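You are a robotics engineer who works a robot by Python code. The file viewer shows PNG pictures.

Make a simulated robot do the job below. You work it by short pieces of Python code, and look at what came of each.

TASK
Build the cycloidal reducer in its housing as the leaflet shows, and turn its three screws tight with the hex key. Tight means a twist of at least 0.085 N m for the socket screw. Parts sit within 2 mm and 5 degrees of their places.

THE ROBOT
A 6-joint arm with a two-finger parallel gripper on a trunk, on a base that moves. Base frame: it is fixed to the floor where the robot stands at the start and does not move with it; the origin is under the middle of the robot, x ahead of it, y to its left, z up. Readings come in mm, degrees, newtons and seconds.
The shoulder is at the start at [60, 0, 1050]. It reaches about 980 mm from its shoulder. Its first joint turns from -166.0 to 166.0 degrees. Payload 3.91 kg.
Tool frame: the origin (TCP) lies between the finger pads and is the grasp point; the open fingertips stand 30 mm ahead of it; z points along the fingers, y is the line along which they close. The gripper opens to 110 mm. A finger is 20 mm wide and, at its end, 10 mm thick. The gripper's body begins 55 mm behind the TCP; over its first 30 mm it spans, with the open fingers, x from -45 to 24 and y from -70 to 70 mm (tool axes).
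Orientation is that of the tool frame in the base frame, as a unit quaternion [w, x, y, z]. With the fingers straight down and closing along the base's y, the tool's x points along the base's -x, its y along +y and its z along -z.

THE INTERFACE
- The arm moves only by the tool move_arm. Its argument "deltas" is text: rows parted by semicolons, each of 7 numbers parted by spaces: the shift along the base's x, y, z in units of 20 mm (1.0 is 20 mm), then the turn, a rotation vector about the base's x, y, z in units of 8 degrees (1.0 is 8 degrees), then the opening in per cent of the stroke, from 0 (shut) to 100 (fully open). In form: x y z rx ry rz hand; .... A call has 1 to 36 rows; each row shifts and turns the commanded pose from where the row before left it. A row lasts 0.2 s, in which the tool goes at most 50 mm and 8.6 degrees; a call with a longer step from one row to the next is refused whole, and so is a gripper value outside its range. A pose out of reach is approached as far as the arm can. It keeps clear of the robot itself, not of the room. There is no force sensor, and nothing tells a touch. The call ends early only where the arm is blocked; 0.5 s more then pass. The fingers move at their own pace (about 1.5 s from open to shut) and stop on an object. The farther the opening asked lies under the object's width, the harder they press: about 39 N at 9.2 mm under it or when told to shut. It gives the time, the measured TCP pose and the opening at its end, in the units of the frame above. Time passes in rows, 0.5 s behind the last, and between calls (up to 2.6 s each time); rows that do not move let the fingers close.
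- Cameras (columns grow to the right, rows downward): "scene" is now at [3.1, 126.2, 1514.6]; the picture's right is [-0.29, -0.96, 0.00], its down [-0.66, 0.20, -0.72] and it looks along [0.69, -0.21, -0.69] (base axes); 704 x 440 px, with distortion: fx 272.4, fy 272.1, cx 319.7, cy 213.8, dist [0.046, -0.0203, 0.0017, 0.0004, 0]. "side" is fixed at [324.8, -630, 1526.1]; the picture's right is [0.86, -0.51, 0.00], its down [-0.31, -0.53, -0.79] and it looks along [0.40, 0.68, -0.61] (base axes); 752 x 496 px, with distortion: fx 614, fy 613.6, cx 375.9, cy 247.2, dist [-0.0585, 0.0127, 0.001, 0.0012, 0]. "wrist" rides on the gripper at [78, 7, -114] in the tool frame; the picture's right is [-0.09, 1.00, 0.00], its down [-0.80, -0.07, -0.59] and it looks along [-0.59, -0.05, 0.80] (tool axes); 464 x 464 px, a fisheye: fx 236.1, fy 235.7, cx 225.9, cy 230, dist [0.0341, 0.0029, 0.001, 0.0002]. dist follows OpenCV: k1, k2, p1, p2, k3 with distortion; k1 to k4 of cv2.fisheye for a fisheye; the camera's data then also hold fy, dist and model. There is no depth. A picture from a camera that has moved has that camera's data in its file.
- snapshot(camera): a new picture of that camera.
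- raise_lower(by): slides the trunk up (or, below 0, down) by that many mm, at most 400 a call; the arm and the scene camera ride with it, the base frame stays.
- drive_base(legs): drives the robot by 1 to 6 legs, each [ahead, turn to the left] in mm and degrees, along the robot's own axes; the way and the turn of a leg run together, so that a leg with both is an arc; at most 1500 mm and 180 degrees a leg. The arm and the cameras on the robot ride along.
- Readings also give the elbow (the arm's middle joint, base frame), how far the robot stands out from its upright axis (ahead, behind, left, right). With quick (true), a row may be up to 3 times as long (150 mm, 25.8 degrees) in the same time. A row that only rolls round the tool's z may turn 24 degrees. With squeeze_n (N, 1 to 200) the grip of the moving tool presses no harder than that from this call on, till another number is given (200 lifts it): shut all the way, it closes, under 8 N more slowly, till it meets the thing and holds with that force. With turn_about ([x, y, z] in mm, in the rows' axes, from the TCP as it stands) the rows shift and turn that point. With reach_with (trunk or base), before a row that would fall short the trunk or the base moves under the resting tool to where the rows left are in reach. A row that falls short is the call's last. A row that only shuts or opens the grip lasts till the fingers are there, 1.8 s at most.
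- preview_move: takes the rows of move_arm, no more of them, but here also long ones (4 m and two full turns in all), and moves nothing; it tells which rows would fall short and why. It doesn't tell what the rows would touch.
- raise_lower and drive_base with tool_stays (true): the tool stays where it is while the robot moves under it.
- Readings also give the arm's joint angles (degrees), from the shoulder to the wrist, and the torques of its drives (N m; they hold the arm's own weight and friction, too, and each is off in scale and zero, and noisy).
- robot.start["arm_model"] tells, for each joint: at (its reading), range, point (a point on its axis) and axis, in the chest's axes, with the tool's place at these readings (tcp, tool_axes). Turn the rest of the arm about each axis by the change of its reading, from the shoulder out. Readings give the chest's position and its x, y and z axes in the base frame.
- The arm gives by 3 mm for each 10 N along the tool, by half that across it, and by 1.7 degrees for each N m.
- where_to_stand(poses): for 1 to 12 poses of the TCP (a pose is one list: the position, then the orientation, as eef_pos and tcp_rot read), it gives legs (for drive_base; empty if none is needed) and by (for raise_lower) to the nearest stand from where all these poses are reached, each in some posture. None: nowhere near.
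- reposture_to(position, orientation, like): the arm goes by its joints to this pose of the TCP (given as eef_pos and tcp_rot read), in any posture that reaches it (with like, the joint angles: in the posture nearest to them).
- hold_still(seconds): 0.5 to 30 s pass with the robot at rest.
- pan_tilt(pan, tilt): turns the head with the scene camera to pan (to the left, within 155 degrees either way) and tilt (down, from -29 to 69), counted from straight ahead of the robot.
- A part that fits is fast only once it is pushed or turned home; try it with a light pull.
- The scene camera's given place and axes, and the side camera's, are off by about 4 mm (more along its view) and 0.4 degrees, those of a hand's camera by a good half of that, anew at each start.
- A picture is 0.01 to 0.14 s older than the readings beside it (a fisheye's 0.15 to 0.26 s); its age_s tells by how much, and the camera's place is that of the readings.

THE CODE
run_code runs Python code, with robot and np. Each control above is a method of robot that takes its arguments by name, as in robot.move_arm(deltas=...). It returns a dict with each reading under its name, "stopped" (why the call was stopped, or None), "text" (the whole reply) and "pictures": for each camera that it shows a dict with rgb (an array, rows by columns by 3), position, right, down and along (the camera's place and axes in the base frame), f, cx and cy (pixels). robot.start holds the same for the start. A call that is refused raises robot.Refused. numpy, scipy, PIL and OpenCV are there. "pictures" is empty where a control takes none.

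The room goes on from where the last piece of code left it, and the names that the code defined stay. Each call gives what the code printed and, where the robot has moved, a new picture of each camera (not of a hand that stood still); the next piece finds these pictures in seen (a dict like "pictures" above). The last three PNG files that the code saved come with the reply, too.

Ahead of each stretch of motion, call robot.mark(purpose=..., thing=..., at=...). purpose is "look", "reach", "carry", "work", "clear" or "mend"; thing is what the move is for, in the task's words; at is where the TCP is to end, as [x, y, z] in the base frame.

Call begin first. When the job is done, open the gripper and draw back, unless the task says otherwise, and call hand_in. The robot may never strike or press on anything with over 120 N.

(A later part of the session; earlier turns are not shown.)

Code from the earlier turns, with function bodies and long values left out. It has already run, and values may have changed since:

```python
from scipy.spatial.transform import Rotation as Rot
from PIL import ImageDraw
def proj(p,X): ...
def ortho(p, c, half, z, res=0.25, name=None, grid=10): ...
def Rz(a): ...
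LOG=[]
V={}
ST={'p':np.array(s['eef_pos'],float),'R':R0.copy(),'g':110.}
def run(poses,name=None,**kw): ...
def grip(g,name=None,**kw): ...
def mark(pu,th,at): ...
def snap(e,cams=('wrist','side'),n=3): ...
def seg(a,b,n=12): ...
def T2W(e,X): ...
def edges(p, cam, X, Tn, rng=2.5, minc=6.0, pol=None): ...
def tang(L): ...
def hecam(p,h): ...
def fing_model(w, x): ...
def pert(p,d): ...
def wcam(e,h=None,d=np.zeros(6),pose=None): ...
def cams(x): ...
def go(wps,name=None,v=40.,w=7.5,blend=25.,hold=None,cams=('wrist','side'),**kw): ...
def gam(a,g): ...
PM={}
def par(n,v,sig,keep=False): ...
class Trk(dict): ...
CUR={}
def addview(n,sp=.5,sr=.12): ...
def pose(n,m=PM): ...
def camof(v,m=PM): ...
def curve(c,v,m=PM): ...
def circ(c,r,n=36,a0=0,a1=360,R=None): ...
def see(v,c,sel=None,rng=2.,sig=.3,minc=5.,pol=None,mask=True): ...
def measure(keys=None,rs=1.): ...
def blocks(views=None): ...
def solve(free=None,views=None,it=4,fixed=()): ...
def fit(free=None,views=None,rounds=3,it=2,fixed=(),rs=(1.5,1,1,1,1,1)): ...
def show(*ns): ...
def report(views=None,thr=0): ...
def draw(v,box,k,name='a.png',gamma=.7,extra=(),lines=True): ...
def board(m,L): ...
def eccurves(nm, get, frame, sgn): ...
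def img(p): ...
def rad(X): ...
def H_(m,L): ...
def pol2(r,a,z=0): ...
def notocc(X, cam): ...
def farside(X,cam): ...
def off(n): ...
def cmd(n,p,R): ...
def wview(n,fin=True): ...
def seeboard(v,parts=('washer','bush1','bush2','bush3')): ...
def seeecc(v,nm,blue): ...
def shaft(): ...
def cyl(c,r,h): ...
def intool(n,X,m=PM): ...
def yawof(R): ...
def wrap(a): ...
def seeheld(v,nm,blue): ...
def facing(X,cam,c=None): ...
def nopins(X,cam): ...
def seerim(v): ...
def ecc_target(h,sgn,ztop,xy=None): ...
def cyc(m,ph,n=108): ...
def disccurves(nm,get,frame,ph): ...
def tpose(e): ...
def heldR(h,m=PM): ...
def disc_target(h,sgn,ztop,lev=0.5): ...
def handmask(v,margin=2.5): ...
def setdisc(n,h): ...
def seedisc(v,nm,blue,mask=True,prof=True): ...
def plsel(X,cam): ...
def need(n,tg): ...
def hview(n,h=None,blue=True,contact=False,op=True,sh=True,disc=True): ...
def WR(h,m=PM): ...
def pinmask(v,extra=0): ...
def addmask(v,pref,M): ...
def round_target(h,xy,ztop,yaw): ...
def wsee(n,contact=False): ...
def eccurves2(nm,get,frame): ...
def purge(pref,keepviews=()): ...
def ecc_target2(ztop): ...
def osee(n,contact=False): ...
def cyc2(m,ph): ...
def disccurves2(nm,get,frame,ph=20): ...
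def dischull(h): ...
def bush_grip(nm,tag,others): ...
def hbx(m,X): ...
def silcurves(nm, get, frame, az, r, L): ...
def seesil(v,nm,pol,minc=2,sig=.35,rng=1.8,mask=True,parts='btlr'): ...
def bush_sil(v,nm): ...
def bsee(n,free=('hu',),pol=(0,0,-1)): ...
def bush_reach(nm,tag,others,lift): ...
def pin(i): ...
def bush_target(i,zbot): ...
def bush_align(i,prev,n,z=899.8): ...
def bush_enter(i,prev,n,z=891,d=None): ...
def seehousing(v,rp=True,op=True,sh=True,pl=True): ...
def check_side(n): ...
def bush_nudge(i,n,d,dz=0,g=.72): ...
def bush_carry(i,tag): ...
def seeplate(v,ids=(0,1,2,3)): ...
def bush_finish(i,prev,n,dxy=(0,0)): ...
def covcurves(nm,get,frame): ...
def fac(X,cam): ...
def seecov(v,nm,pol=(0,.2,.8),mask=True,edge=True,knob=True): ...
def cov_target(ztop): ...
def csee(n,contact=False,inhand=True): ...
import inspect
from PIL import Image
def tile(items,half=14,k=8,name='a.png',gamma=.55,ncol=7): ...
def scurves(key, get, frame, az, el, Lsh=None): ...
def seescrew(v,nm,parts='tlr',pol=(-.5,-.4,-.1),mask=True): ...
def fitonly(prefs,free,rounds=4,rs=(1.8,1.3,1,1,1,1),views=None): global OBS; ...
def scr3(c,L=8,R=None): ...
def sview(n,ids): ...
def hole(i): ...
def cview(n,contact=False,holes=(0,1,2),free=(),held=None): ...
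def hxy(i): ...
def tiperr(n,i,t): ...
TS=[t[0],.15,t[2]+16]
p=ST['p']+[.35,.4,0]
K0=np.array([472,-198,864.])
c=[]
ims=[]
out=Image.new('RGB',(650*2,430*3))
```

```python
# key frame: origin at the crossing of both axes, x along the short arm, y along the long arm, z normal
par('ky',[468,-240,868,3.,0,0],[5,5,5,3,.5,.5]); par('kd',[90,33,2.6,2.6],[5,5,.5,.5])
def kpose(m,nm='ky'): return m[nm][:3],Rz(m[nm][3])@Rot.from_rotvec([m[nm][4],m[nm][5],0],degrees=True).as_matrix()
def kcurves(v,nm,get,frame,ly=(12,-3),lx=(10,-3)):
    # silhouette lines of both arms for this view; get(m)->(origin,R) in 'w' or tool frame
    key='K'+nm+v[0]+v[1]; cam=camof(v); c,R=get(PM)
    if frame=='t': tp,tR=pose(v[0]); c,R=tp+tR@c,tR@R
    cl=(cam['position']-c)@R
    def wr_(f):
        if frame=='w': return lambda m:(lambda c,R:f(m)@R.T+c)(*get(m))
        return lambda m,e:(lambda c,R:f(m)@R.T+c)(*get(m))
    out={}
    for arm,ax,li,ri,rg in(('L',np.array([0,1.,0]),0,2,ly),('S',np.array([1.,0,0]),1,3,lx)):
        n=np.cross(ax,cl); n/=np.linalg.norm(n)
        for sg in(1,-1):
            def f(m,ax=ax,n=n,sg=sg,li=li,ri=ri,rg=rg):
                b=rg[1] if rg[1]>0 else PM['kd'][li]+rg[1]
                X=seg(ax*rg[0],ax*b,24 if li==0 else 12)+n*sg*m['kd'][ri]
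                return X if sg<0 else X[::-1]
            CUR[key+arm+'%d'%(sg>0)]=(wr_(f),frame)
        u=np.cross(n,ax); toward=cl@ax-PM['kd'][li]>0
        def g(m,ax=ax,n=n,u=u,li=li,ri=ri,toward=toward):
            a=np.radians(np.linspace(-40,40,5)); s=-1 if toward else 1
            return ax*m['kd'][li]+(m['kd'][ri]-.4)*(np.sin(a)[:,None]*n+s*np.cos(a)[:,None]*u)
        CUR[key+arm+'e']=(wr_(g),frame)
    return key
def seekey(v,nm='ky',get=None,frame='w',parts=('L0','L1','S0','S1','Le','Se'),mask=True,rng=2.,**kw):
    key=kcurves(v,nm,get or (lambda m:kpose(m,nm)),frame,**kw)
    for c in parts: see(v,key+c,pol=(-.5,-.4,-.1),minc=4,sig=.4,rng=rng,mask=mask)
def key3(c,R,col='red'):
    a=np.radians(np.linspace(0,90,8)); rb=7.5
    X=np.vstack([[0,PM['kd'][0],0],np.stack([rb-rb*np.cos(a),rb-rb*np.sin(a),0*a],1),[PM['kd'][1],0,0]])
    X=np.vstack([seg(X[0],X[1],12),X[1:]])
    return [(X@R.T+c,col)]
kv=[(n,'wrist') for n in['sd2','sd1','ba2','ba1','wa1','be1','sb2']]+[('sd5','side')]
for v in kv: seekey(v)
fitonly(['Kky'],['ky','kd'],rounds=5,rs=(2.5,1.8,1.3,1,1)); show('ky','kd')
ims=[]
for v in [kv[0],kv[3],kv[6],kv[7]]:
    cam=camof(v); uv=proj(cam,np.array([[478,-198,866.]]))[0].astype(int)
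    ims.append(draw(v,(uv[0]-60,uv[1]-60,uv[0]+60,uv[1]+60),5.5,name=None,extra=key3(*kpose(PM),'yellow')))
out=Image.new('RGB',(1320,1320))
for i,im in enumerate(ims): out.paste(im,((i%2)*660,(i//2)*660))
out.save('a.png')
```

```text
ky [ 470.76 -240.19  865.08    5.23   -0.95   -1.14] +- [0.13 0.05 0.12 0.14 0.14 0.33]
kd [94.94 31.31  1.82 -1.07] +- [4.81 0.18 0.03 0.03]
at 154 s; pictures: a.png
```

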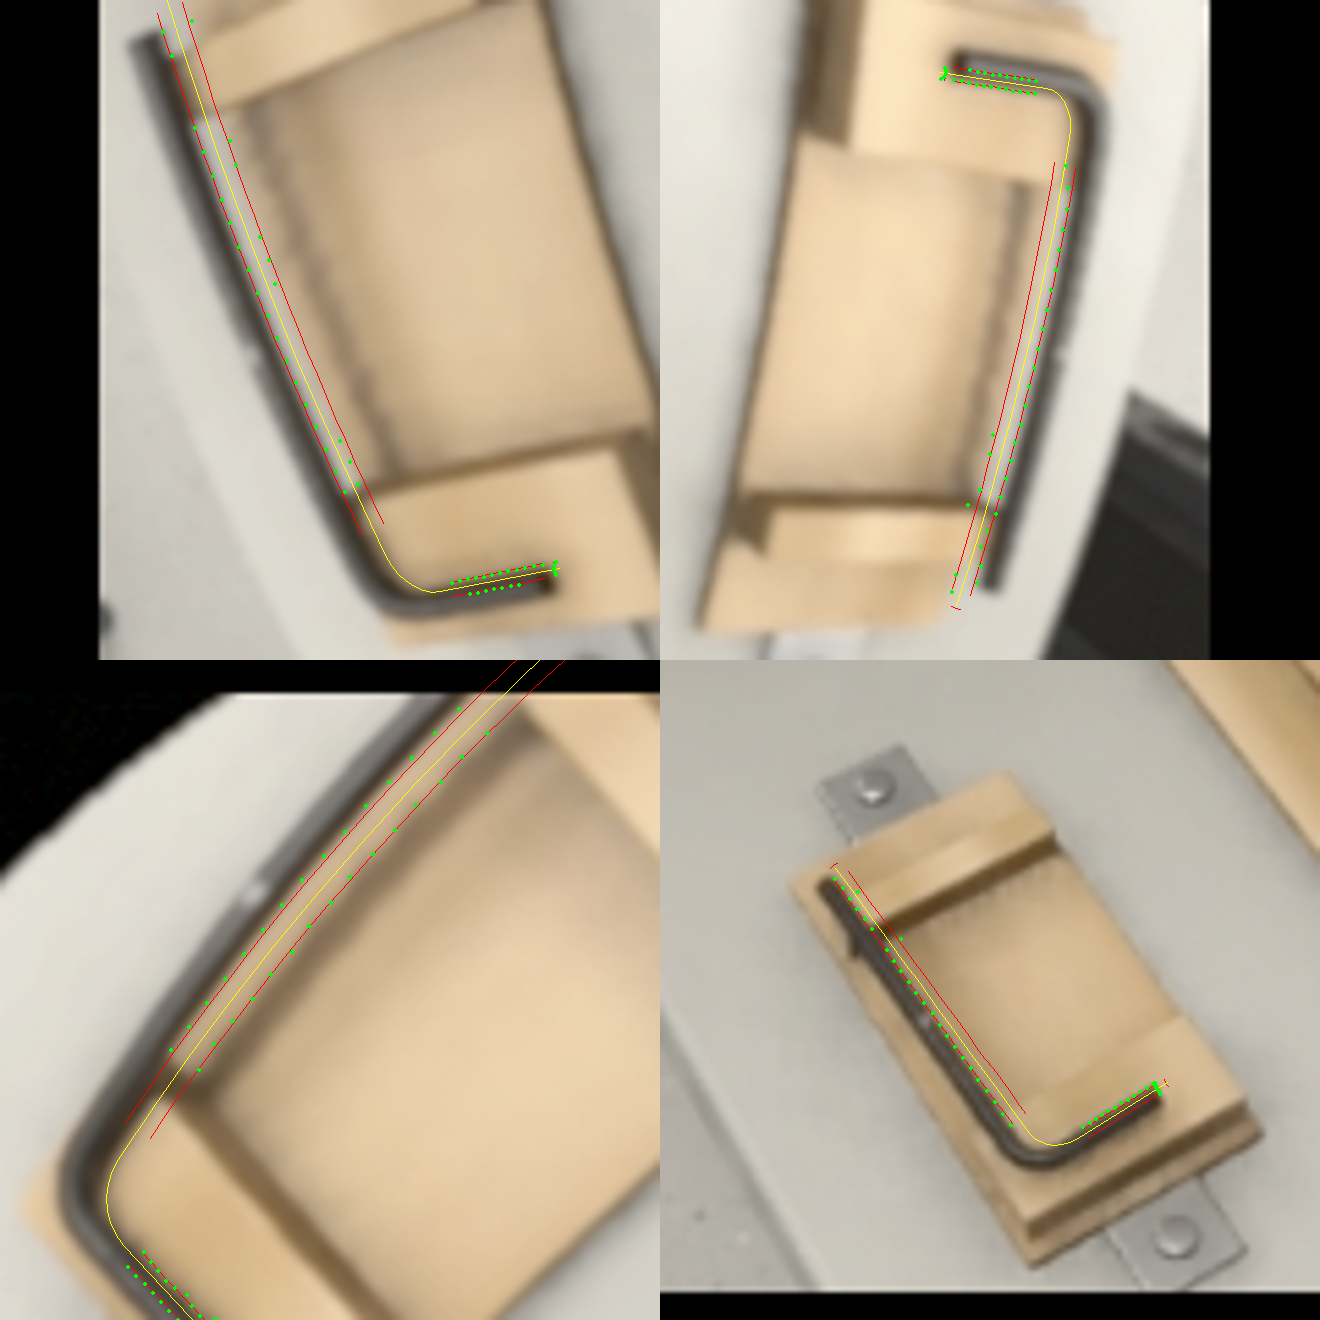

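```python
src=inspect.getsource(kcurves).replace("return X if sg<0 else X[::-1]","return X if sg>0 else X[::-1]").replace("np.linspace(-40,40,5)","np.linspace(40,-40,5)")
exec(src)
par('ky',[467.5,-241,867,3.,0,0],[5,5,5,3,.5,.5]); par('kd',[90,32,2.6,2.6],[5,5,.5,.5])
for v in kv: seekey(v)
fitonly(['Kky'],['ky','kd'],rounds=5,rs=(2.5,1.8,1.3,1,1)); show('ky','kd')
def kshow(vs,X,half=60,k=5.5,extra=(),name='a.png',lines=True,gamma=.7):
    ims=[]
    for v in vs:
        cam=camof(v); uv=proj(cam,np.atleast_2d(X))[0].astype(int)
        ims.append(draw(v,(uv[0]-half,uv[1]-half,uv[0]+half,uv[1]+half),k,name=None,extra=extra,lines=lines,gamma=gamma))
    w=ims[0].width; out=Image.new('RGB',(2*w,w*((len(ims)+1)//2)))
    for i,im in enumerate(ims): out.paste(im,((i%2)*w,(i//2)*w))
    out.save(name)
kshow([kv[0],kv[3],kv[6],kv[7]],[478,-198,866.],extra=key3(*kpose(PM),'yellow'))
```

```text
ky [ 465.63 -242.18  865.61    4.86    0.05    0.02] +- [0.1  0.04 0.1  0.1  0.1  0.26]
kd [91.92 33.44  2.68  2.72] +- [0.1  0.14 0.02 0.03]
at 154 s; pictures: a.png
```

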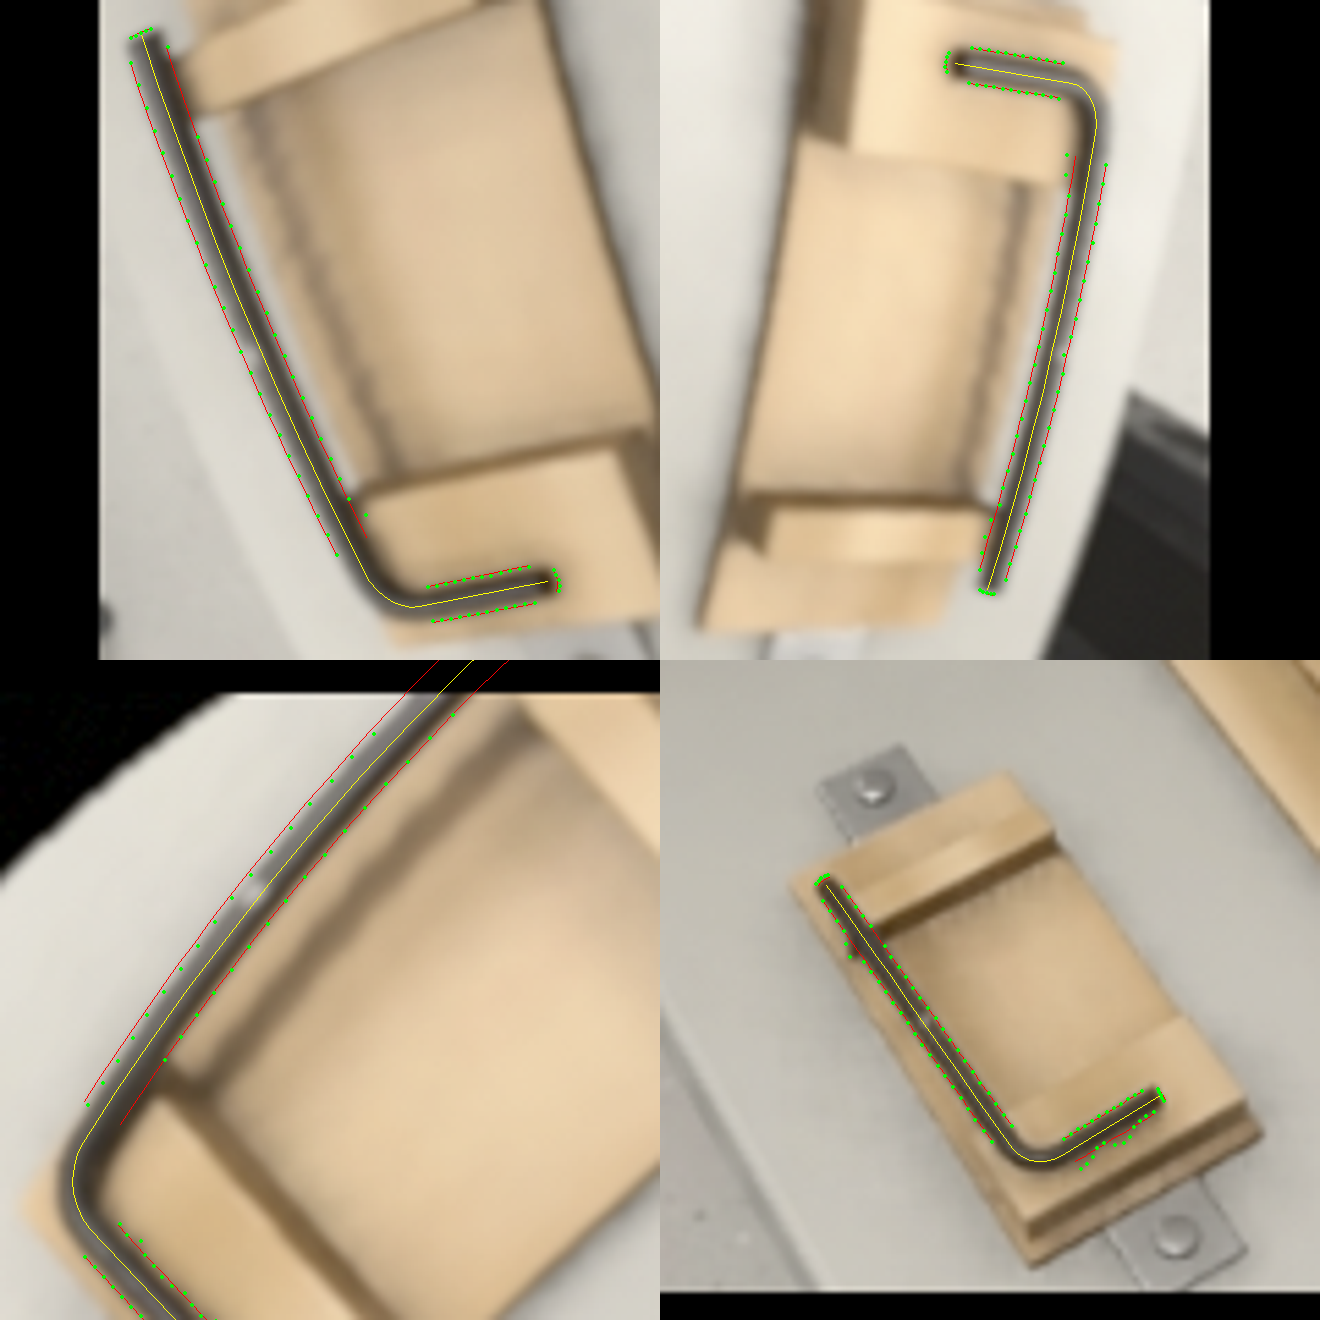

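```python
am=robot.start['arm_model']; print(am)
print(LOG[-1]['q'],LOG[-1]['chest'],LOG[-1]['cax'])
r=robot.snapshot(camera='side'); print({k:v for k,v in r.items() if k not in('pictures','text')})
```

```text
{'at': [41.93, -2.8, 0.0, 109.99, 0.0, 72.8, -41.93], 'range': [[-164.0, 164.0], [-84.0, 118.0], [0.0, 0.0], [2.0, 147.0], [-164.0, 164.0], [-115.0, 115.0], [-172.0, 172.0]], 'point': [[60.0, 0.0, -159.8], [60.0, 0.0, 0.2], [55.6, 3.9, 120.0], [73.5, -12.2, 401.5], [166.0, -95.2, 402.6], [344.8, -255.9, 328.2], [344.8, -255.9, 258.2]], 'axis': [[0.0, 0.0, -1.0], [0.6683, 0.7439, 0.0], [0.0, 0.0, 0.0], [0.6683, 0.7439, 0.0], [0.7107, -0.6384, -0.2957], [0.6682, 0.7439, 0.0], [0.0, -0.0001, -1.0]], 'slides': [False, False, False, False, False, False, False], 'tcp': [344.8, -255.9, 123.2], 'tool_axes': [[-1.0, 0.0, 0.0], [0.0, 1.0, -0.0001], [0.0, -0.0001, -1.0]]}
[ -4.2  22.1   0.  118.4   0.1  39.3  91.4] [  96.6    0.  1051.1] [[ 1. -0.  0.]
 [ 0.  1. -0.]
 [-0.  0.  1.]]
{'stopped': None, 'taken': ''}
at 154 s; pictures: none, as the robot has not moved
```

```python
AQ=np.array(am['at']); AP=np.array(am['point']); AA=np.array(am['axis']); JR=np.array(am['range']); JI=[0,1,3,4,5,6]
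def fk(q,chest,full=False):
    R=np.eye(3); t=np.zeros(3); P=[];A=[]
    for i in range(7):
        a=AA[i]/max(np.linalg.norm(AA[i]),1e-9); P.append(R@AP[i]+t+chest); A.append(R@a)
        Ri=Rot.from_rotvec(a*(q[i]-AQ[i]),degrees=True).as_matrix(); t=t+R@(AP[i]-Ri@AP[i]); R=R@Ri
    p=R@np.array(am['tcp'])+t+chest; Rt=R@np.array(am['tool_axes']).T
    return (p,Rt,np.array(P),np.array(A)) if full else (p,Rt)
def jac(q,chest,pt=None):
    p,R,P,A=fk(q,chest,True); pt=p if pt is None else pt
    return np.array([np.r_[np.cross(A[i],pt-P[i]),A[i]] for i in JI]).T
def ik(p,R,q,chest,it=30):
    q=np.array(q,float)
    for _ in range(it):
        p1,R1=fk(q,chest); e=np.r_[p-p1,200*Rot.from_matrix(R@R1.T).as_rotvec()]
        if np.abs(e).max()<.02: break
        J=jac(q,chest); J[3:]*=200; dq=np.degrees(np.linalg.solve(J.T@J+1e-0*np.eye(6),J.T@e)); q[JI]+=dq*min(1,20/np.abs(dq).max())
    return q
e=LOG[-1]; print(fk(e['q'],e['chest'])[0],e['p'])
AL=25.
# key-in-hand design: K (tool<-key); long arm direction (to the free end) in tool axes
def kinhand(al=AL,dl=7.5,yk=62.):
    s,c=np.sin(np.radians(al)),np.cos(np.radians(al))
    ky_=np.array([s,0,c]); kz=np.array([c,0,-s]); kx=np.cross(ky_,kz)
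    C=np.array([-10,.2,30.]); return C+kz*dl-ky_*yk, np.stack([kx,ky_,kz],1)
ko,kR=kinhand(); tip=ko+kR[:,1]*92; print('bend',ko,'tip',tip,kR)
def Rup(az,kR=kR):
    # tool orientation with the long arm straight down and the key's top flat (camera side) toward azimuth az
    z=np.array([np.cos(np.radians(az)),np.sin(np.radians(az)),0]); y=np.array([0,0,-1.]); return np.stack([np.cross(y,z),y,z],1)@kR.T
for dz in (0,-80,-150):
  ch=np.array([96.7,0,1051.+dz])
  for i in (0,1,2):
    out={}
    for sg in(1,-1):
        q=np.array([0,20,0,110,0,60,0.])
        for az in range(180,180+sg*200,sg*10):
            R=Rup(az); q=ik(np.r_[hxy(i),912]-R@tip,R,q,ch) if az!=180 else ik(np.r_[hxy(i),912]-R@tip,R,[0,20,0,110,0,30,0.],ch); out[az]=q.copy()
    print('dz',dz,'screw',i)
    for az in(0,30,90,150,170,180,190,210,270,330,360): print('   ',az,np.round(out[az][JI]))
```

```text
[606.06  33.15 941.11] [605.   33.4 939.4]
bend [-29.41   0.2  -29.36] tip [ 9.48  0.2  54.02] [[-0.    0.42  0.91]
 [ 1.    0.    0.  ]
 [ 0.    0.91 -0.42]]
dz 0 screw 0
    0 [ -3.  33.  99.   2.  74. 183.]
    30 [ -9.  32. 100.  -9.  72. 164.]
    90 [-17.  24. 115. -30.  53. 127.]
    150 [-13.  13. 132. -47.  23.  85.]
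    170 [ -8.  11. 135. -37.  13.  53.]
    180 [ -5.  11. 135. -14.   9.  19.]
    190 [ -2.  11. 135.  19.  10. -26.]
    210 [  3.  12. 133.  46.  19. -75.]
    270 [   9.   22.  117.   33.   50. -123.]
    330 [   2.   31.  101.   12.   70. -158.]
    360 [  -3.   33.   99.    2.   74. -177.]
dz 0 screw 1
    0 [ -8.  36.  92.   3.  76. 186.]
    30 [-13.  36.  93.  -7.  75. 166.]
    90 [-21.  28. 108. -28.  57. 129.]
    150 [-19.  17. 126. -44.  27.  87.]
    170 [-14.  15. 129. -39.  16.  60.]
    180 [-12.  14. 130. -25.  12.  35.]
    190 [ -9.  14. 131.   2.  10.  -2.]
    210 [ -4.  15. 129.  39.  17. -62.]
    270 [   3.   24.  114.   34.   49. -117.]
    330 [  -3.   34.   96.   14.   72. -154.]
    360 [  -8.   36.   92.    3.   76. -174.]
dz 0 screw 2
    0 [ -8.  30. 103.   4.  71. 186.]
    30 [-14.  30. 104.  -7.  70. 168.]
    90 [-23.  22. 117. -29.  55. 132.]
    150 [-21.  12. 134. -49.  26.  94.]
    170 [-16.   9. 138. -46.  15.  69.]
    180 [-13.   9. 139. -34.  10.  46.]
    190 [-10.   8. 139.  -1.   8.   1.]
    210 [ -4.   9. 138.  46.  15. -68.]
    270 [   3.   19.  123.   36.   46. -121.]
    330 [  -3.   28.  107.   14.   67. -155.]
    360 [  -8.   30.  103.    4.   71. -174.]
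dz -80 screw 0
    0 [ -3.  27.  94.   1.  84. 183.]
    30 [ -9.  26.  96.  -9.  82. 162.]
    90 [-17.  17. 110. -27.  63. 121.]
    150 [-13.   4. 127. -31.  34.  67.]
    170 [ -8.   2. 130. -18.  25.  33.]
    180 [ -5.   2. 130.  -6.  23.  10.]
    190 [ -2.   2. 130.   8.  23. -14.]
    210 [  3.   3. 128.  27.  30. -55.]
    270 [   9.   15.  113.   29.   60. -115.]
    330 [   2.   25.   97.   12.   80. -156.]
    360 [  -3.   27.   94.    1.   84. -177.]
dz -80 screw 1
    0 [ -8.  31.  88.   3.  86. 187.]
    30 [-13.  30.  89.  -7.  85. 165.]
    90 [-21.  21. 103. -25.  67. 123.]
    150 [-19.   9. 121. -32.  37.  72.]
    170 [-14.   6. 125. -22.  28.  42.]
    180 [-12.   6. 125. -12.  25.  22.]
    190 [ -9.   5. 126.   1.  24.  -1.]
    210 [ -4.   6. 124.  23.  28. -44.]
    270 [   3.   17.  109.   30.   58. -110.]
    330 [  -3.   28.   92.   13.   81. -152.]
    360 [  -8.   31.   88.    3.   86. -173.]
dz -80 screw 2
    0 [ -8.  24.  99.   4.  82. 187.]
    30 [-14.  24. 100.  -7.  81. 167.]
    90 [-23.  15. 113. -25.  65. 126.]
    150 [-21.   3. 129. -33.  37.  76.]
    170 [-16.  -0. 132. -24.  27.  46.]
    180 [-13.  -1. 133. -14.  24.  25.]
    190 [-10.  -1. 134.  -0.  23.   1.]
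    210 [ -4.  -0. 133.  24.  27. -45.]
    270 [   3.   11.  119.   31.   56. -112.]
    330 [  -3.   22.  103.   14.   77. -153.]
    360 [  -8.   24.   99.    4.   82. -173.]
dz -150 screw 0
    0 [ -3.  23.  88.   1.  93. 183.]
    30 [ -9.  22.  90.  -9.  91. 161.]
    90 [-17.  12. 105. -25.  72. 116.]
    150 [-13.  -1. 121. -24.  44.  58.]
    170 [ -8.  -3. 123. -13.  37.  27.]
    180 [ -5.  -4. 124.  -4.  35.   8.]
    190 [ -2.  -4. 124.   5.  35. -11.]
    210 [  3.  -2. 122.  21.  41. -46.]
    270 [   9.   10.  107.   27.   69. -110.]
    330 [   2.   21.   91.   12.   90. -154.]
    360 [  -3.   23.   88.    1.   93. -177.]
dz -150 screw 1
    0 [ -8.  27.  82.   3.  95. 187.]
    30 [-13.  27.  83.  -7.  94. 164.]
    90 [-21.  17.  98. -24.  76. 119.]
    150 [-19.   4. 115. -26.  47.  64.]
    170 [-14.   1. 118. -16.  39.  35.]
    180 [-12.   0. 119.  -9.  36.  18.]
    190 [ -9.   0. 120.   1.  35.  -1.]
    210 [ -4.   1. 118.  17.  39. -37.]
    270 [   3.   13.  104.   27.   67. -104.]
    330 [  -3.   25.   86.   13.   90. -149.]
    360 [  -8.   27.   82.    3.   95. -173.]
dz -150 screw 2
    0 [ -8.  20.  93.   4.  91. 188.]
    30 [-14.  20.  94.  -7.  90. 165.]
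    90 [-23.  11. 107. -24.  74. 122.]
    150 [-21.  -3. 123. -27.  47.  67.]
    170 [-16.  -6. 126. -17.  39.  38.]
    180 [-13.  -7. 127. -10.  36.  20.]
    190 [-10.  -7. 127.  -0.  35.   1.]
    210 [ -4.  -6. 126.  17.  38. -37.]
    270 [   3.    6.  113.   28.   66. -106.]
    330 [  -3.   18.   97.   13.   87. -150.]
    360 [  -8.   20.   93.    4.   91. -172.]
at 154 s; pictures: none, as the robot has not moved
```

```python
kc,kRw=kpose(PM); kRw=Rz(PM['ky'][3])
for al in (25,30):
  ko_,kR_=kinhand(al); Rg=kRw@kR_.T; pg=kc-Rg@ko_; print(al,'grasp',pg,Rg[:,2],Rg[:,0])
  for dz in (60,0,-60,-100,-140):
    ch=np.array([96.7,0,1051.+dz]); q=LOG[-1]['q'].copy(); p0,R0_=ST['p']+[0,0,30],ST['R']; rv=Rot.from_matrix(Rg@R0_.T).as_rotvec()
    for t in np.linspace(0,1,20): q=ik(p0+(pg-p0)*t,Rot.from_rotvec(rv*t).as_matrix()@R0_,q,ch)
    print(dz,np.round(q[JI]),fk(q,ch,True)[2][[3,5]].round().tolist())
p=seen['scene']; Image.fromarray(p['rgb']).resize((1408,880),Image.LANCZOS).save('a.png')
```

```text
25 grasp [ 462.13 -203.3   879.85] [-0.08  0.9  -0.42] [-0.04  0.42  0.91]
60 [ 50.  56. 106.  32.  80.  11.] [[381.0, -271.0, 1306.0], [478.0, -388.0, 966.0]]
0 [ 50.  48. 109.  31.  85.  13.] [[362.0, -248.0, 1291.0], [478.0, -388.0, 966.0]]
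-60 [ 50.  41. 110.  31.  90.  16.] [[341.0, -223.0, 1270.0], [478.0, -388.0, 966.0]]
-100 [ 50.  36. 110.  31.  94.  19.] [[326.0, -205.0, 1252.0], [478.0, -388.0, 966.0]]
-140 [ 50.  32. 109.  31.  98.  21.] [[311.0, -187.0, 1231.0], [478.0, -388.0, 966.0]]
30 grasp [ 461.96 -201.33  881.77] [-0.07  0.86 -0.5 ] [-0.04  0.5   0.87]
60 [ 50.  53. 109.  31.  76.  11.] [[377.0, -261.0, 1323.0], [477.0, -378.0, 984.0]]
0 [ 50.  45. 111.  31.  80.  14.] [[357.0, -237.0, 1307.0], [477.0, -378.0, 984.0]]
-60 [ 50.  38. 112.  30.  86.  17.] [[334.0, -210.0, 1284.0], [477.0, -378.0, 984.0]]
-100 [ 50.  33. 111.  30.  90.  20.] [[319.0, -192.0, 1265.0], [477.0, -378.0, 984.0]]
-140 [ 50.  29. 111.  30.  94.  22.] [[304.0, -174.0, 1242.0], [477.0, -378.0, 984.0]]
at 154 s; pictures: a.png
```

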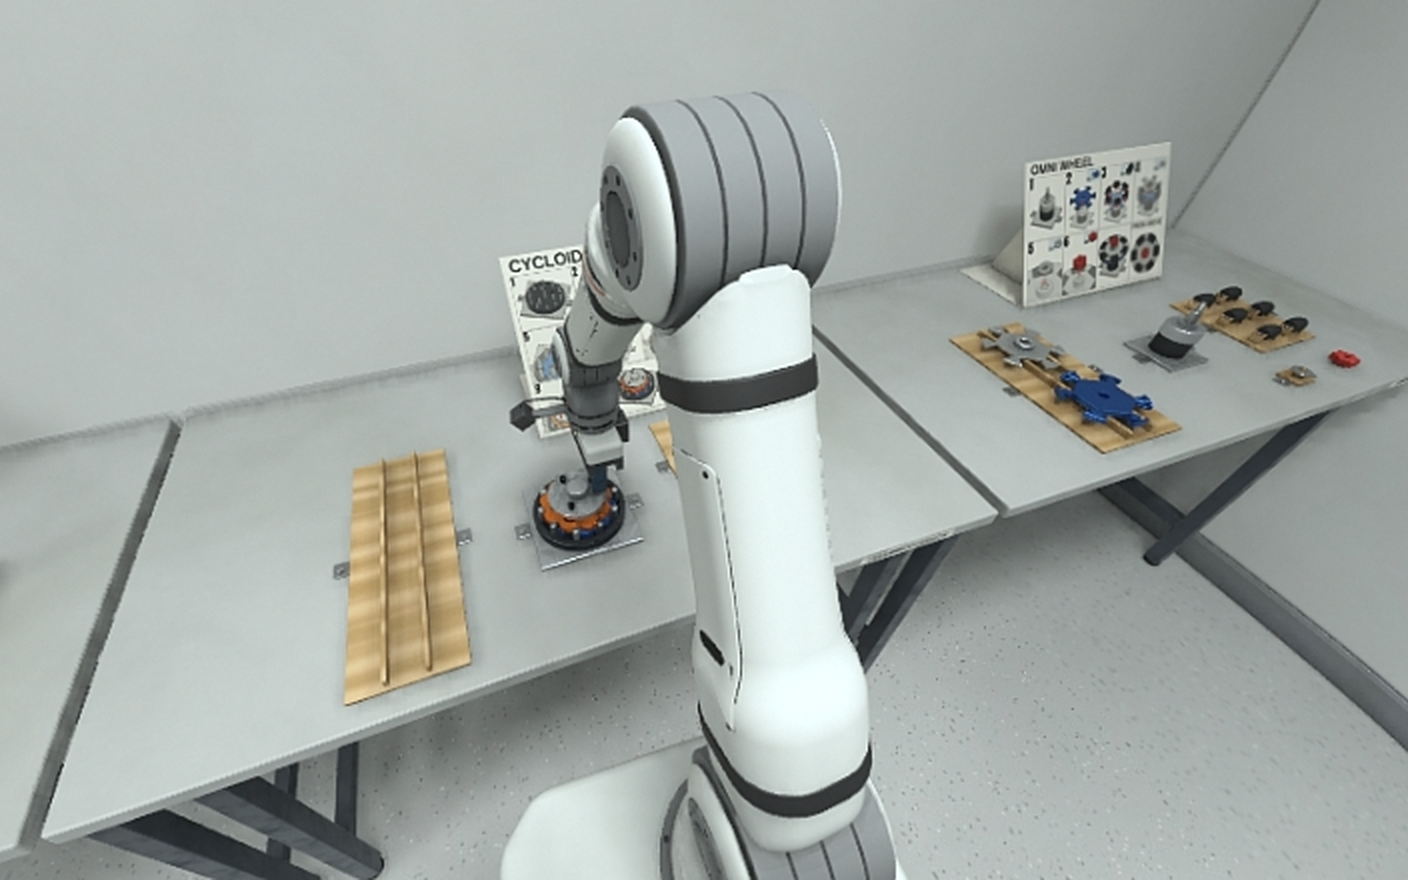

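```python
ko,kR=kinhand(26); Rg=kRw@kR.T; pg=kc-Rg@ko; print(pg)
mark('clear','screw',ST['p']+[0,0,35])
p=ST['p'].copy()
run([(p+[0,0,2],ST['R'],0)]); grip(24)
mark('reach','hex key',pg)
rv=Rot.from_matrix(Rg@ST['R'].T).as_rotvec(); Rm=lambda t,R_=ST['R'].copy():Rot.from_rotvec(rv*t).as_matrix()@R_
e=go([(p+[0,0,36],None,24,15),(pg+[15,20,62],Rm(.95),24,40),(pg+[0,0,20],Rg,24,20)],'k1',blend=15)
```

```text
[ 462.1  -202.92  880.25]
None t 154.3 pos [605.1  33.4 939.4] err [-1.06  1.98 -0.3 ] rot [ 0.17 -0.16  0.  ] w 9.1 stop None
    q [ -4.2  22.1   0.  118.5   0.1  39.3  91.4] tq [  1.52 -17.87  -0.26  -6.38  -0.36   0.1    0.05] chest [  96.9    0.  1051. ]
None t 155.1 pos [606.   33.  940.6] err [-0.16  1.58  0.9 ] rot [ 0.08 -0.08  0.  ] w 24.2 stop None
    q [ -4.1  22.    0.  118.4   0.1  39.4  91.3] tq [ -0.14 -16.15  -0.27  -6.47  -0.07   0.06   0.1 ] chest [  96.8   -0.2 1051.1]
k1 t 158.4 pos [ 461.8 -202.9  899.2] err [-0.3   0.02 -1.05] rot [-0.02  0.11 -0.3 ] w 24.2 stop None
    q [ 50.5  44.8   0.  109.8  31.1  85.5  14.4] tq [ -0.29 -21.03  -0.14  -3.78   0.22   0.97   0.08] chest [  96.6   -0.1 1051.1]
at 158 s; pictures: scene, wrist, side
```

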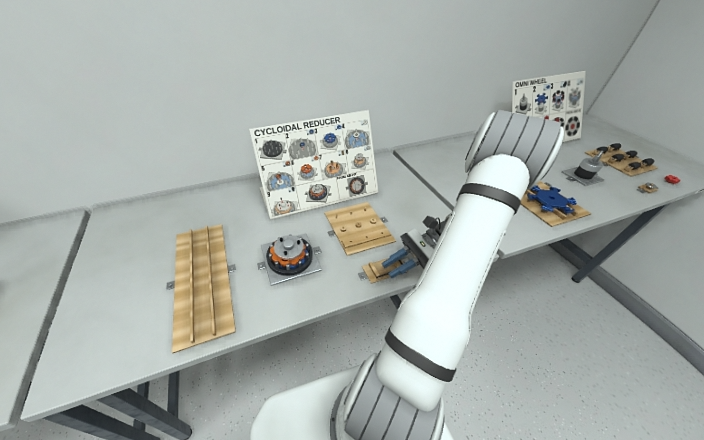

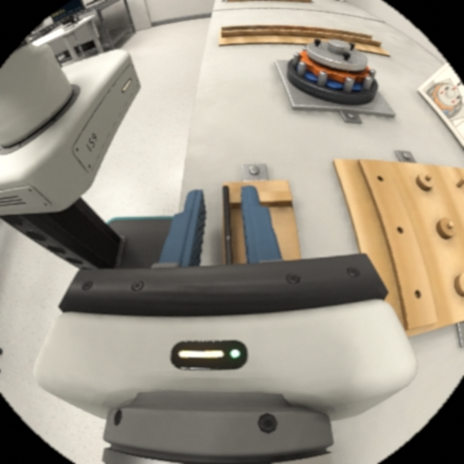

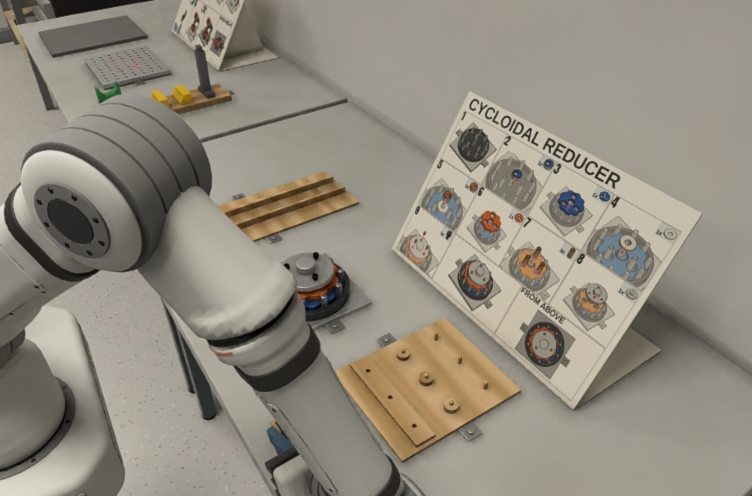

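```python
n='k1'; wview(n,False); v=(n,'wrist')
for c in ['b_near','b_l']: see(v,c,sig=.6)
seekey(v,parts=('L0','L1','Le'),ly=(30,-3))
for i in range(3):
    CUR['rh%d'%i]=(lambda m,i=i:circ(np.r_[m['sc%d'%i][:2],m['rl'][0]],m['rl'][1],12),'w')
par('rl',[861,3.4],[2,.5])
for vv,ids in((('sd1','wrist'),(0,1)),(('sd2','wrist'),(0,1)),(('sb1','wrist'),(0,)),(('sb2','wrist'),(0,))):
    for i in ids: see(vv,'rh%d'%i,pol=(-.5,-.4,-.1),minc=3)
fitonly(['rh'],['rl']); show('rl')
for i in range(3): see(v,'rh%d'%i,pol=(-.5,-.4,-.1),minc=3)
fit(free=['v_'+n],views=[n],rounds=4,rs=(2,1.4,1,1)); show('v_'+n); print('off',*off(n)); report([n])
print('corner in tool',intool(n,kc),'tip',intool(n,kc+kRw[:,1]*92),'design',ko,ko+kR[:,1]*92)
draw(v,(170,140,464,340),4.5,extra=key3(*kpose(PM),'yellow'))
cl=lambda X:np.vstack([X,X[:1]])
ex=[(cl(circ(PM['cp'][:3],43)),'red'),(cl(circ(np.r_[PM['cp'][:2],898.1],43)),'lime')]+sum([scr3(np.r_[hxy(i),915.3],3.3) for i in range(3)],[])
draw(v,(275,25,400,125),10,name='b.png',extra=ex,lines=False)
draw(v,(275,25,400,125),10,name='c.png',lines=False)
```

```text
rl [860.97   3.39] +- [0.13 0.03]
v_k1 [-0.72 -1.37 -0.5  -0.09 -0.03 -0.03] +- [0.09 0.2  0.22 0.09 0.08 0.06]
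off [-0.99 -1.54 -1.24] [-0.1   0.08 -0.3 ]
(('k1', 'wrist'), 'b_near') 14 rms 0.41
(('k1', 'wrist'), 'b_l') 23 rms 0.27
(('k1', 'wrist'), 'Kkyk1wristL0') 24 rms 0.13
(('k1', 'wrist'), 'Kkyk1wristL1') 22 rms 0.25
(('k1', 'wrist'), 'Kkyk1wristLe') 5 rms 0.20
(('k1', 'wrist'), 'rh0') 12 rms 0.29
(('k1', 'wrist'), 'rh1') 12 rms 0.45
(('k1', 'wrist'), 'rh2') 2 rms 0.15
corner in tool [-46.69   1.57 -19.41] tip [-6.23  1.09 63.22] design [-30.44   0.2  -29.01] [ 9.89  0.2  53.68]
at 158 s; pictures: a.png, b.png, c.png
```

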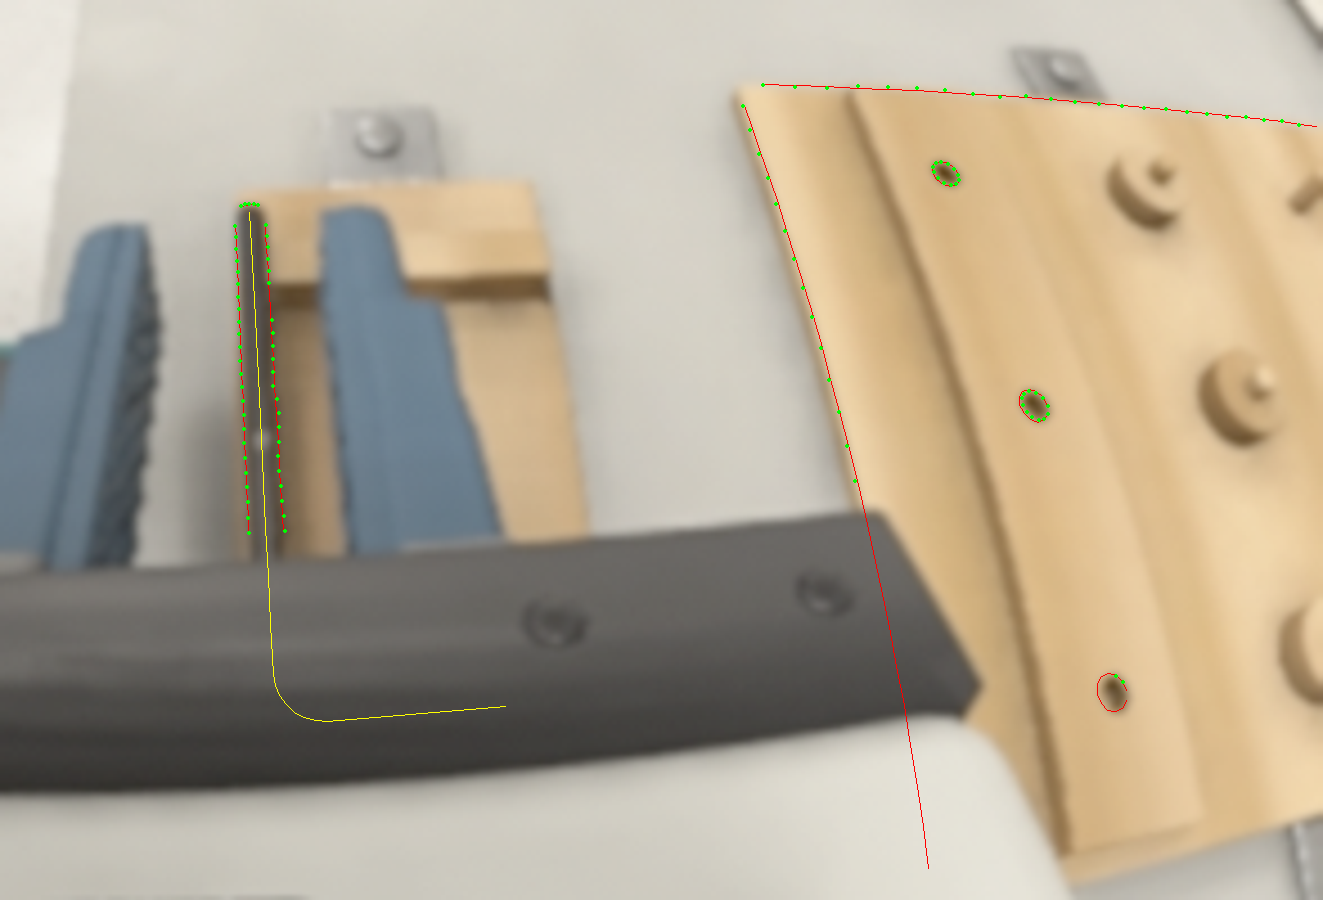

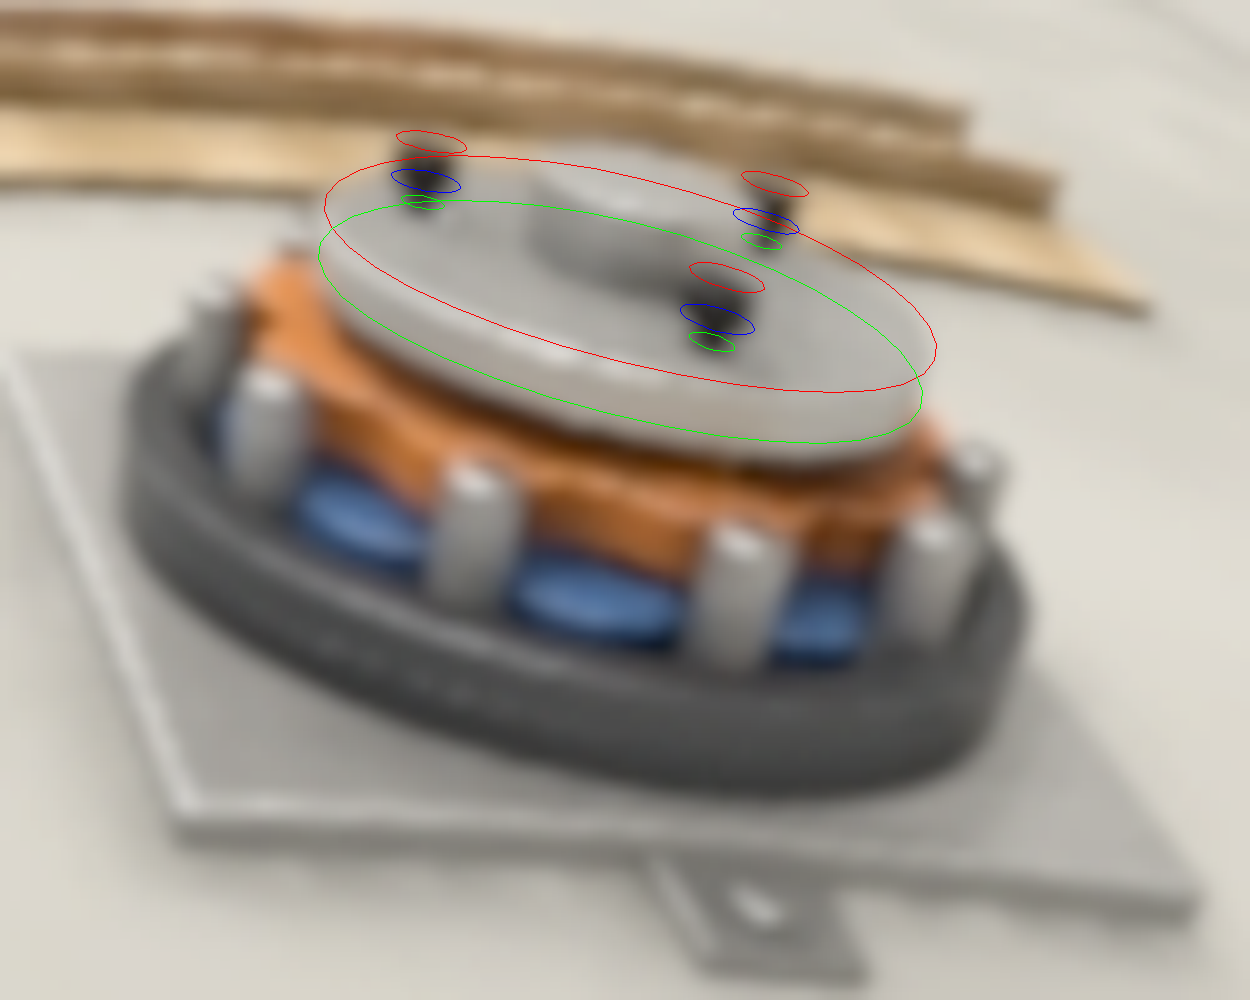

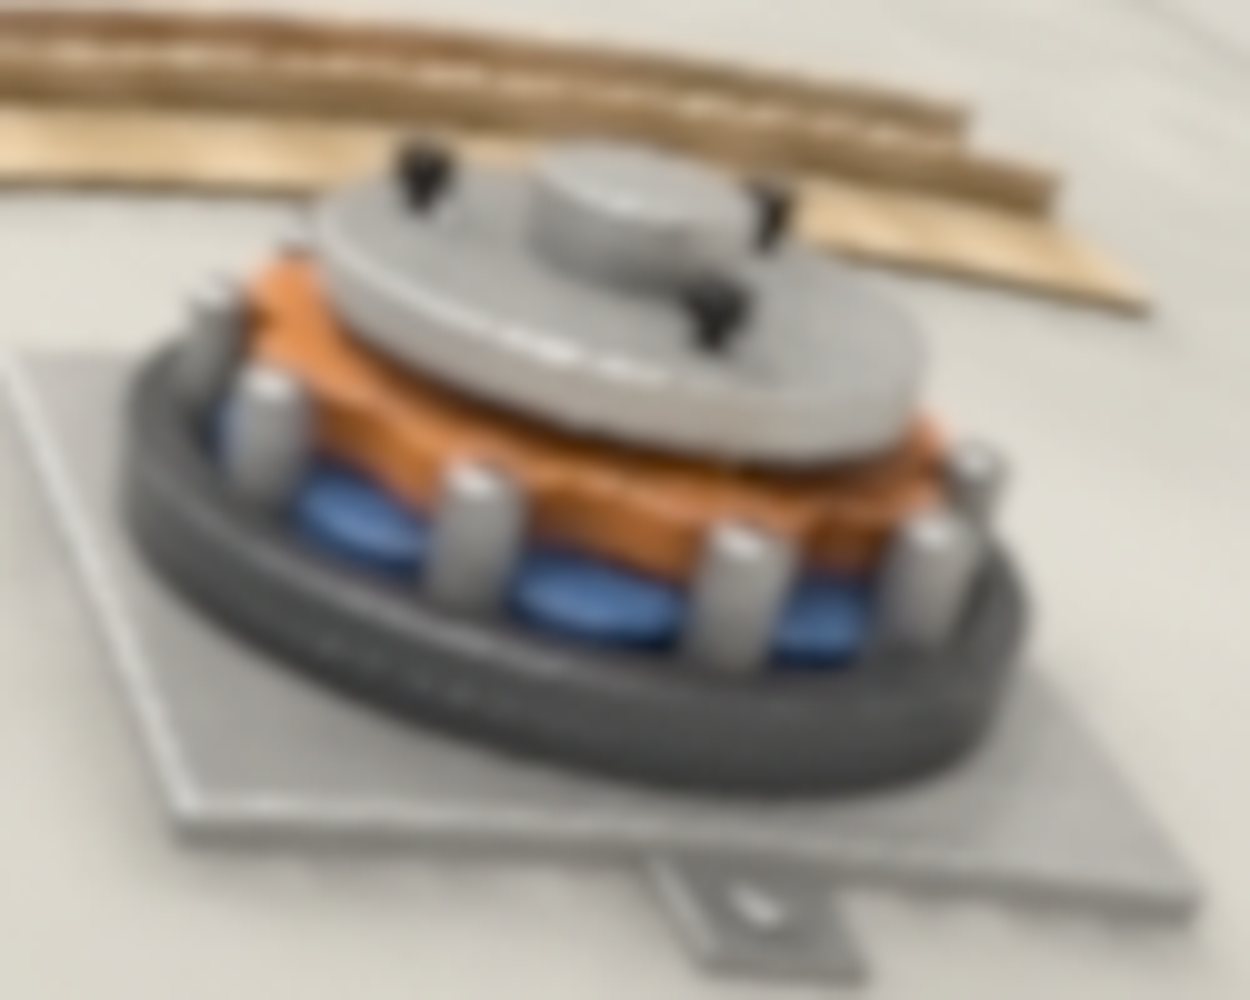

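```python
tp,tR=pose('k1'); d=pg-tp; print(d)
e=go([(ST['p']+d*[.75,.75,1]+[0,0,.3],Rz(.25)@Rg,24,8)],'k2')
def kview(n,key=True):
    wview(n,False); v=(n,'wrist')
    for c in ['b_near','b_l']: see(v,c,sig=.6)
    if key: seekey(v,parts=('L0','L1','Le'),ly=(30,-3))
    for i in range(3): see(v,'rh%d'%i,pol=(-.5,-.4,-.1),minc=3)
    fit(free=['v_'+n],views=[n],rounds=4,rs=(2,1.4,1,1)); show('v_'+n); print('off',*off(n))
    print('corner in tool',intool(n,kc),'tip',intool(n,kc+kRw[:,1]*92),'design',ko,ko+kR[:,1]*92); return v
v=kview('k2')
draw(v,(170,140,464,340),4.5,extra=key3(*kpose(PM),'yellow'))
```

```text
[  0.99   1.54 -18.76]
k2 t 159.5 pos [ 462.6 -201.9  881. ] err [-0.24 -0.13 -0.79] rot [-0.02  0.13  0.04] w 24.2 stop None
    q [ 50.1  46.9   0.  109.3  31.   84.   13.5] tq [ -0.03 -21.36  -0.26  -3.23   0.28   1.     0.05] chest [  96.7   -0.2 1051.1]
v_k2 [-0.68 -0.65 -0.28 -0.06 -0.07  0.02] +- [0.08 0.17 0.19 0.08 0.08 0.06]
off [-0.97 -1.22 -0.13] [-0.1   0.1   0.04]
corner in tool [-31.73   0.26 -28.31] tip [ 8.73  0.73 54.32] design [-30.44   0.2  -29.01] [ 9.89  0.2  53.68]
at 160 s; pictures: scene, wrist, side, a.png
```

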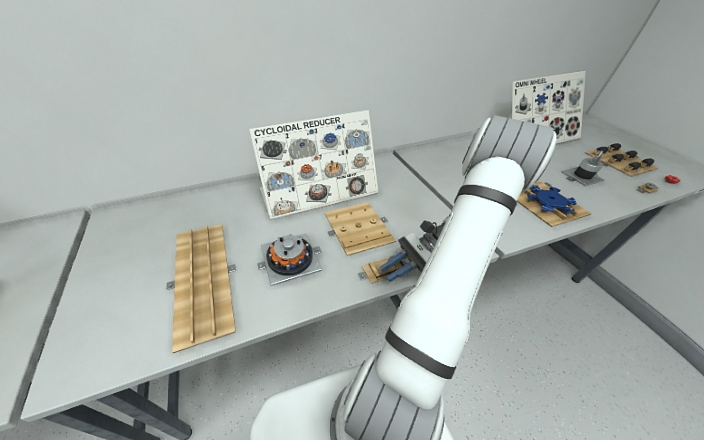

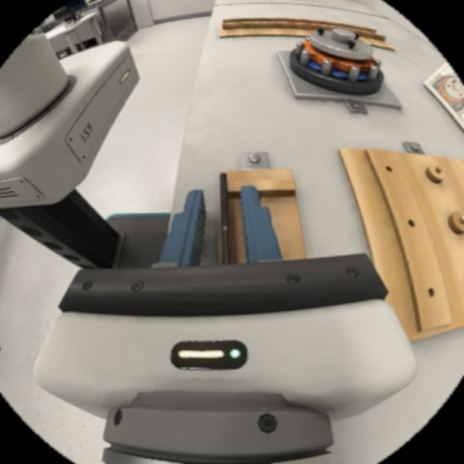

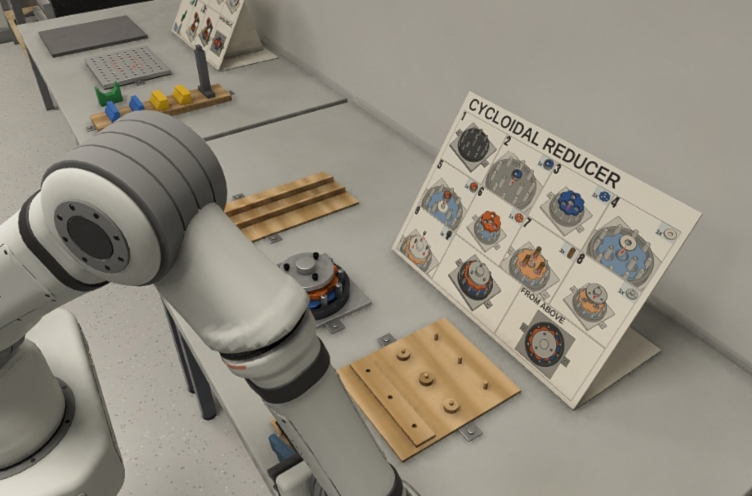

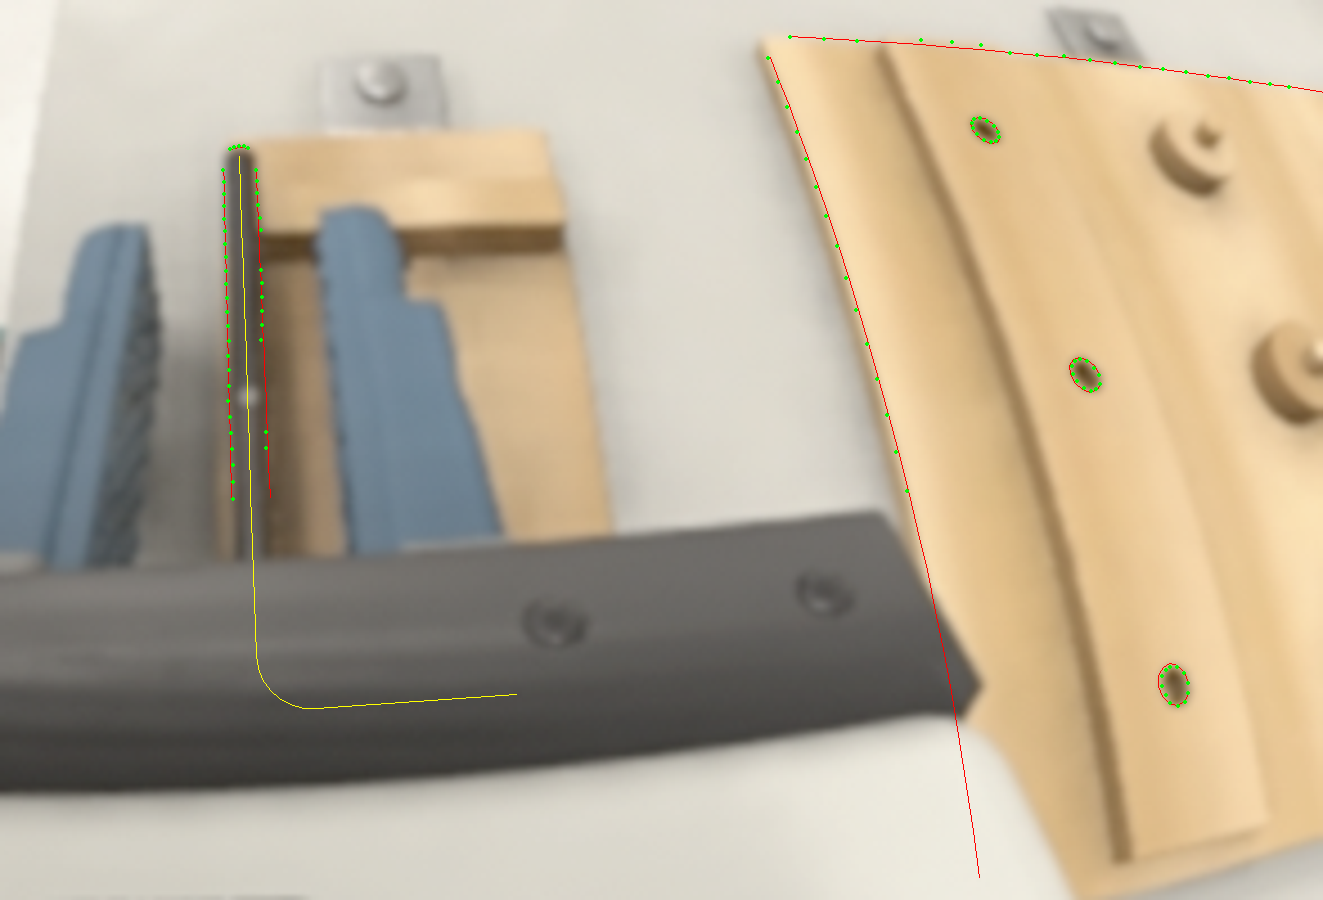

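```python
run([(ST['p']+[.2,0,-1.2],ST['R'],14)]*2)
e=grip(0,'k3',squeeze_n=200); e['pics']={}; snap(e)
V['k3']['contact']=True
v=kview('k3',key=False)
draw(v,(190,150,280,280),8,extra=key3(*kpose(PM),'yellow'),gamma=.5)
```

```text
None t 160.4 pos [ 461.7 -200.7  881.5] err [-1.34  1.07  0.91] rot [-0.05  0.1  -0.07] w 14.2 stop None
    q [ 50.   47.1   0.  109.2  31.1  84.   13.4] tq [  0.16 -20.72  -0.31  -3.58   0.28   1.09   0.02] chest [  96.7   -0.2 1051. ]
k3 t 161.0 pos [ 461.8 -200.7  881.4] err [-1.24  1.07  0.81] rot [-0.05  0.1  -0.07] w 4.7 stop None
    q [ 50.   47.2   0.  109.2  31.1  84.   13.5] tq [ -0.05 -20.76  -0.14  -3.63   0.21   0.94   0.07] chest [  96.7   -0.2 1051.1]
v_k3 [ 0.62 -0.73 -0.7  -0.05  0.06 -0.12] +- [0.19 0.21 0.29 0.08 0.09 0.08]
off [-0.43 -0.56 -0.46] [-0.06  0.2  -0.09]
corner in tool [-30.59  -0.42 -29.53] tip [ 9.79 -0.17 53.13] design [-30.44   0.2  -29.01] [ 9.89  0.2  53.68]
at 161 s; pictures: scene, wrist, side, a.png
```

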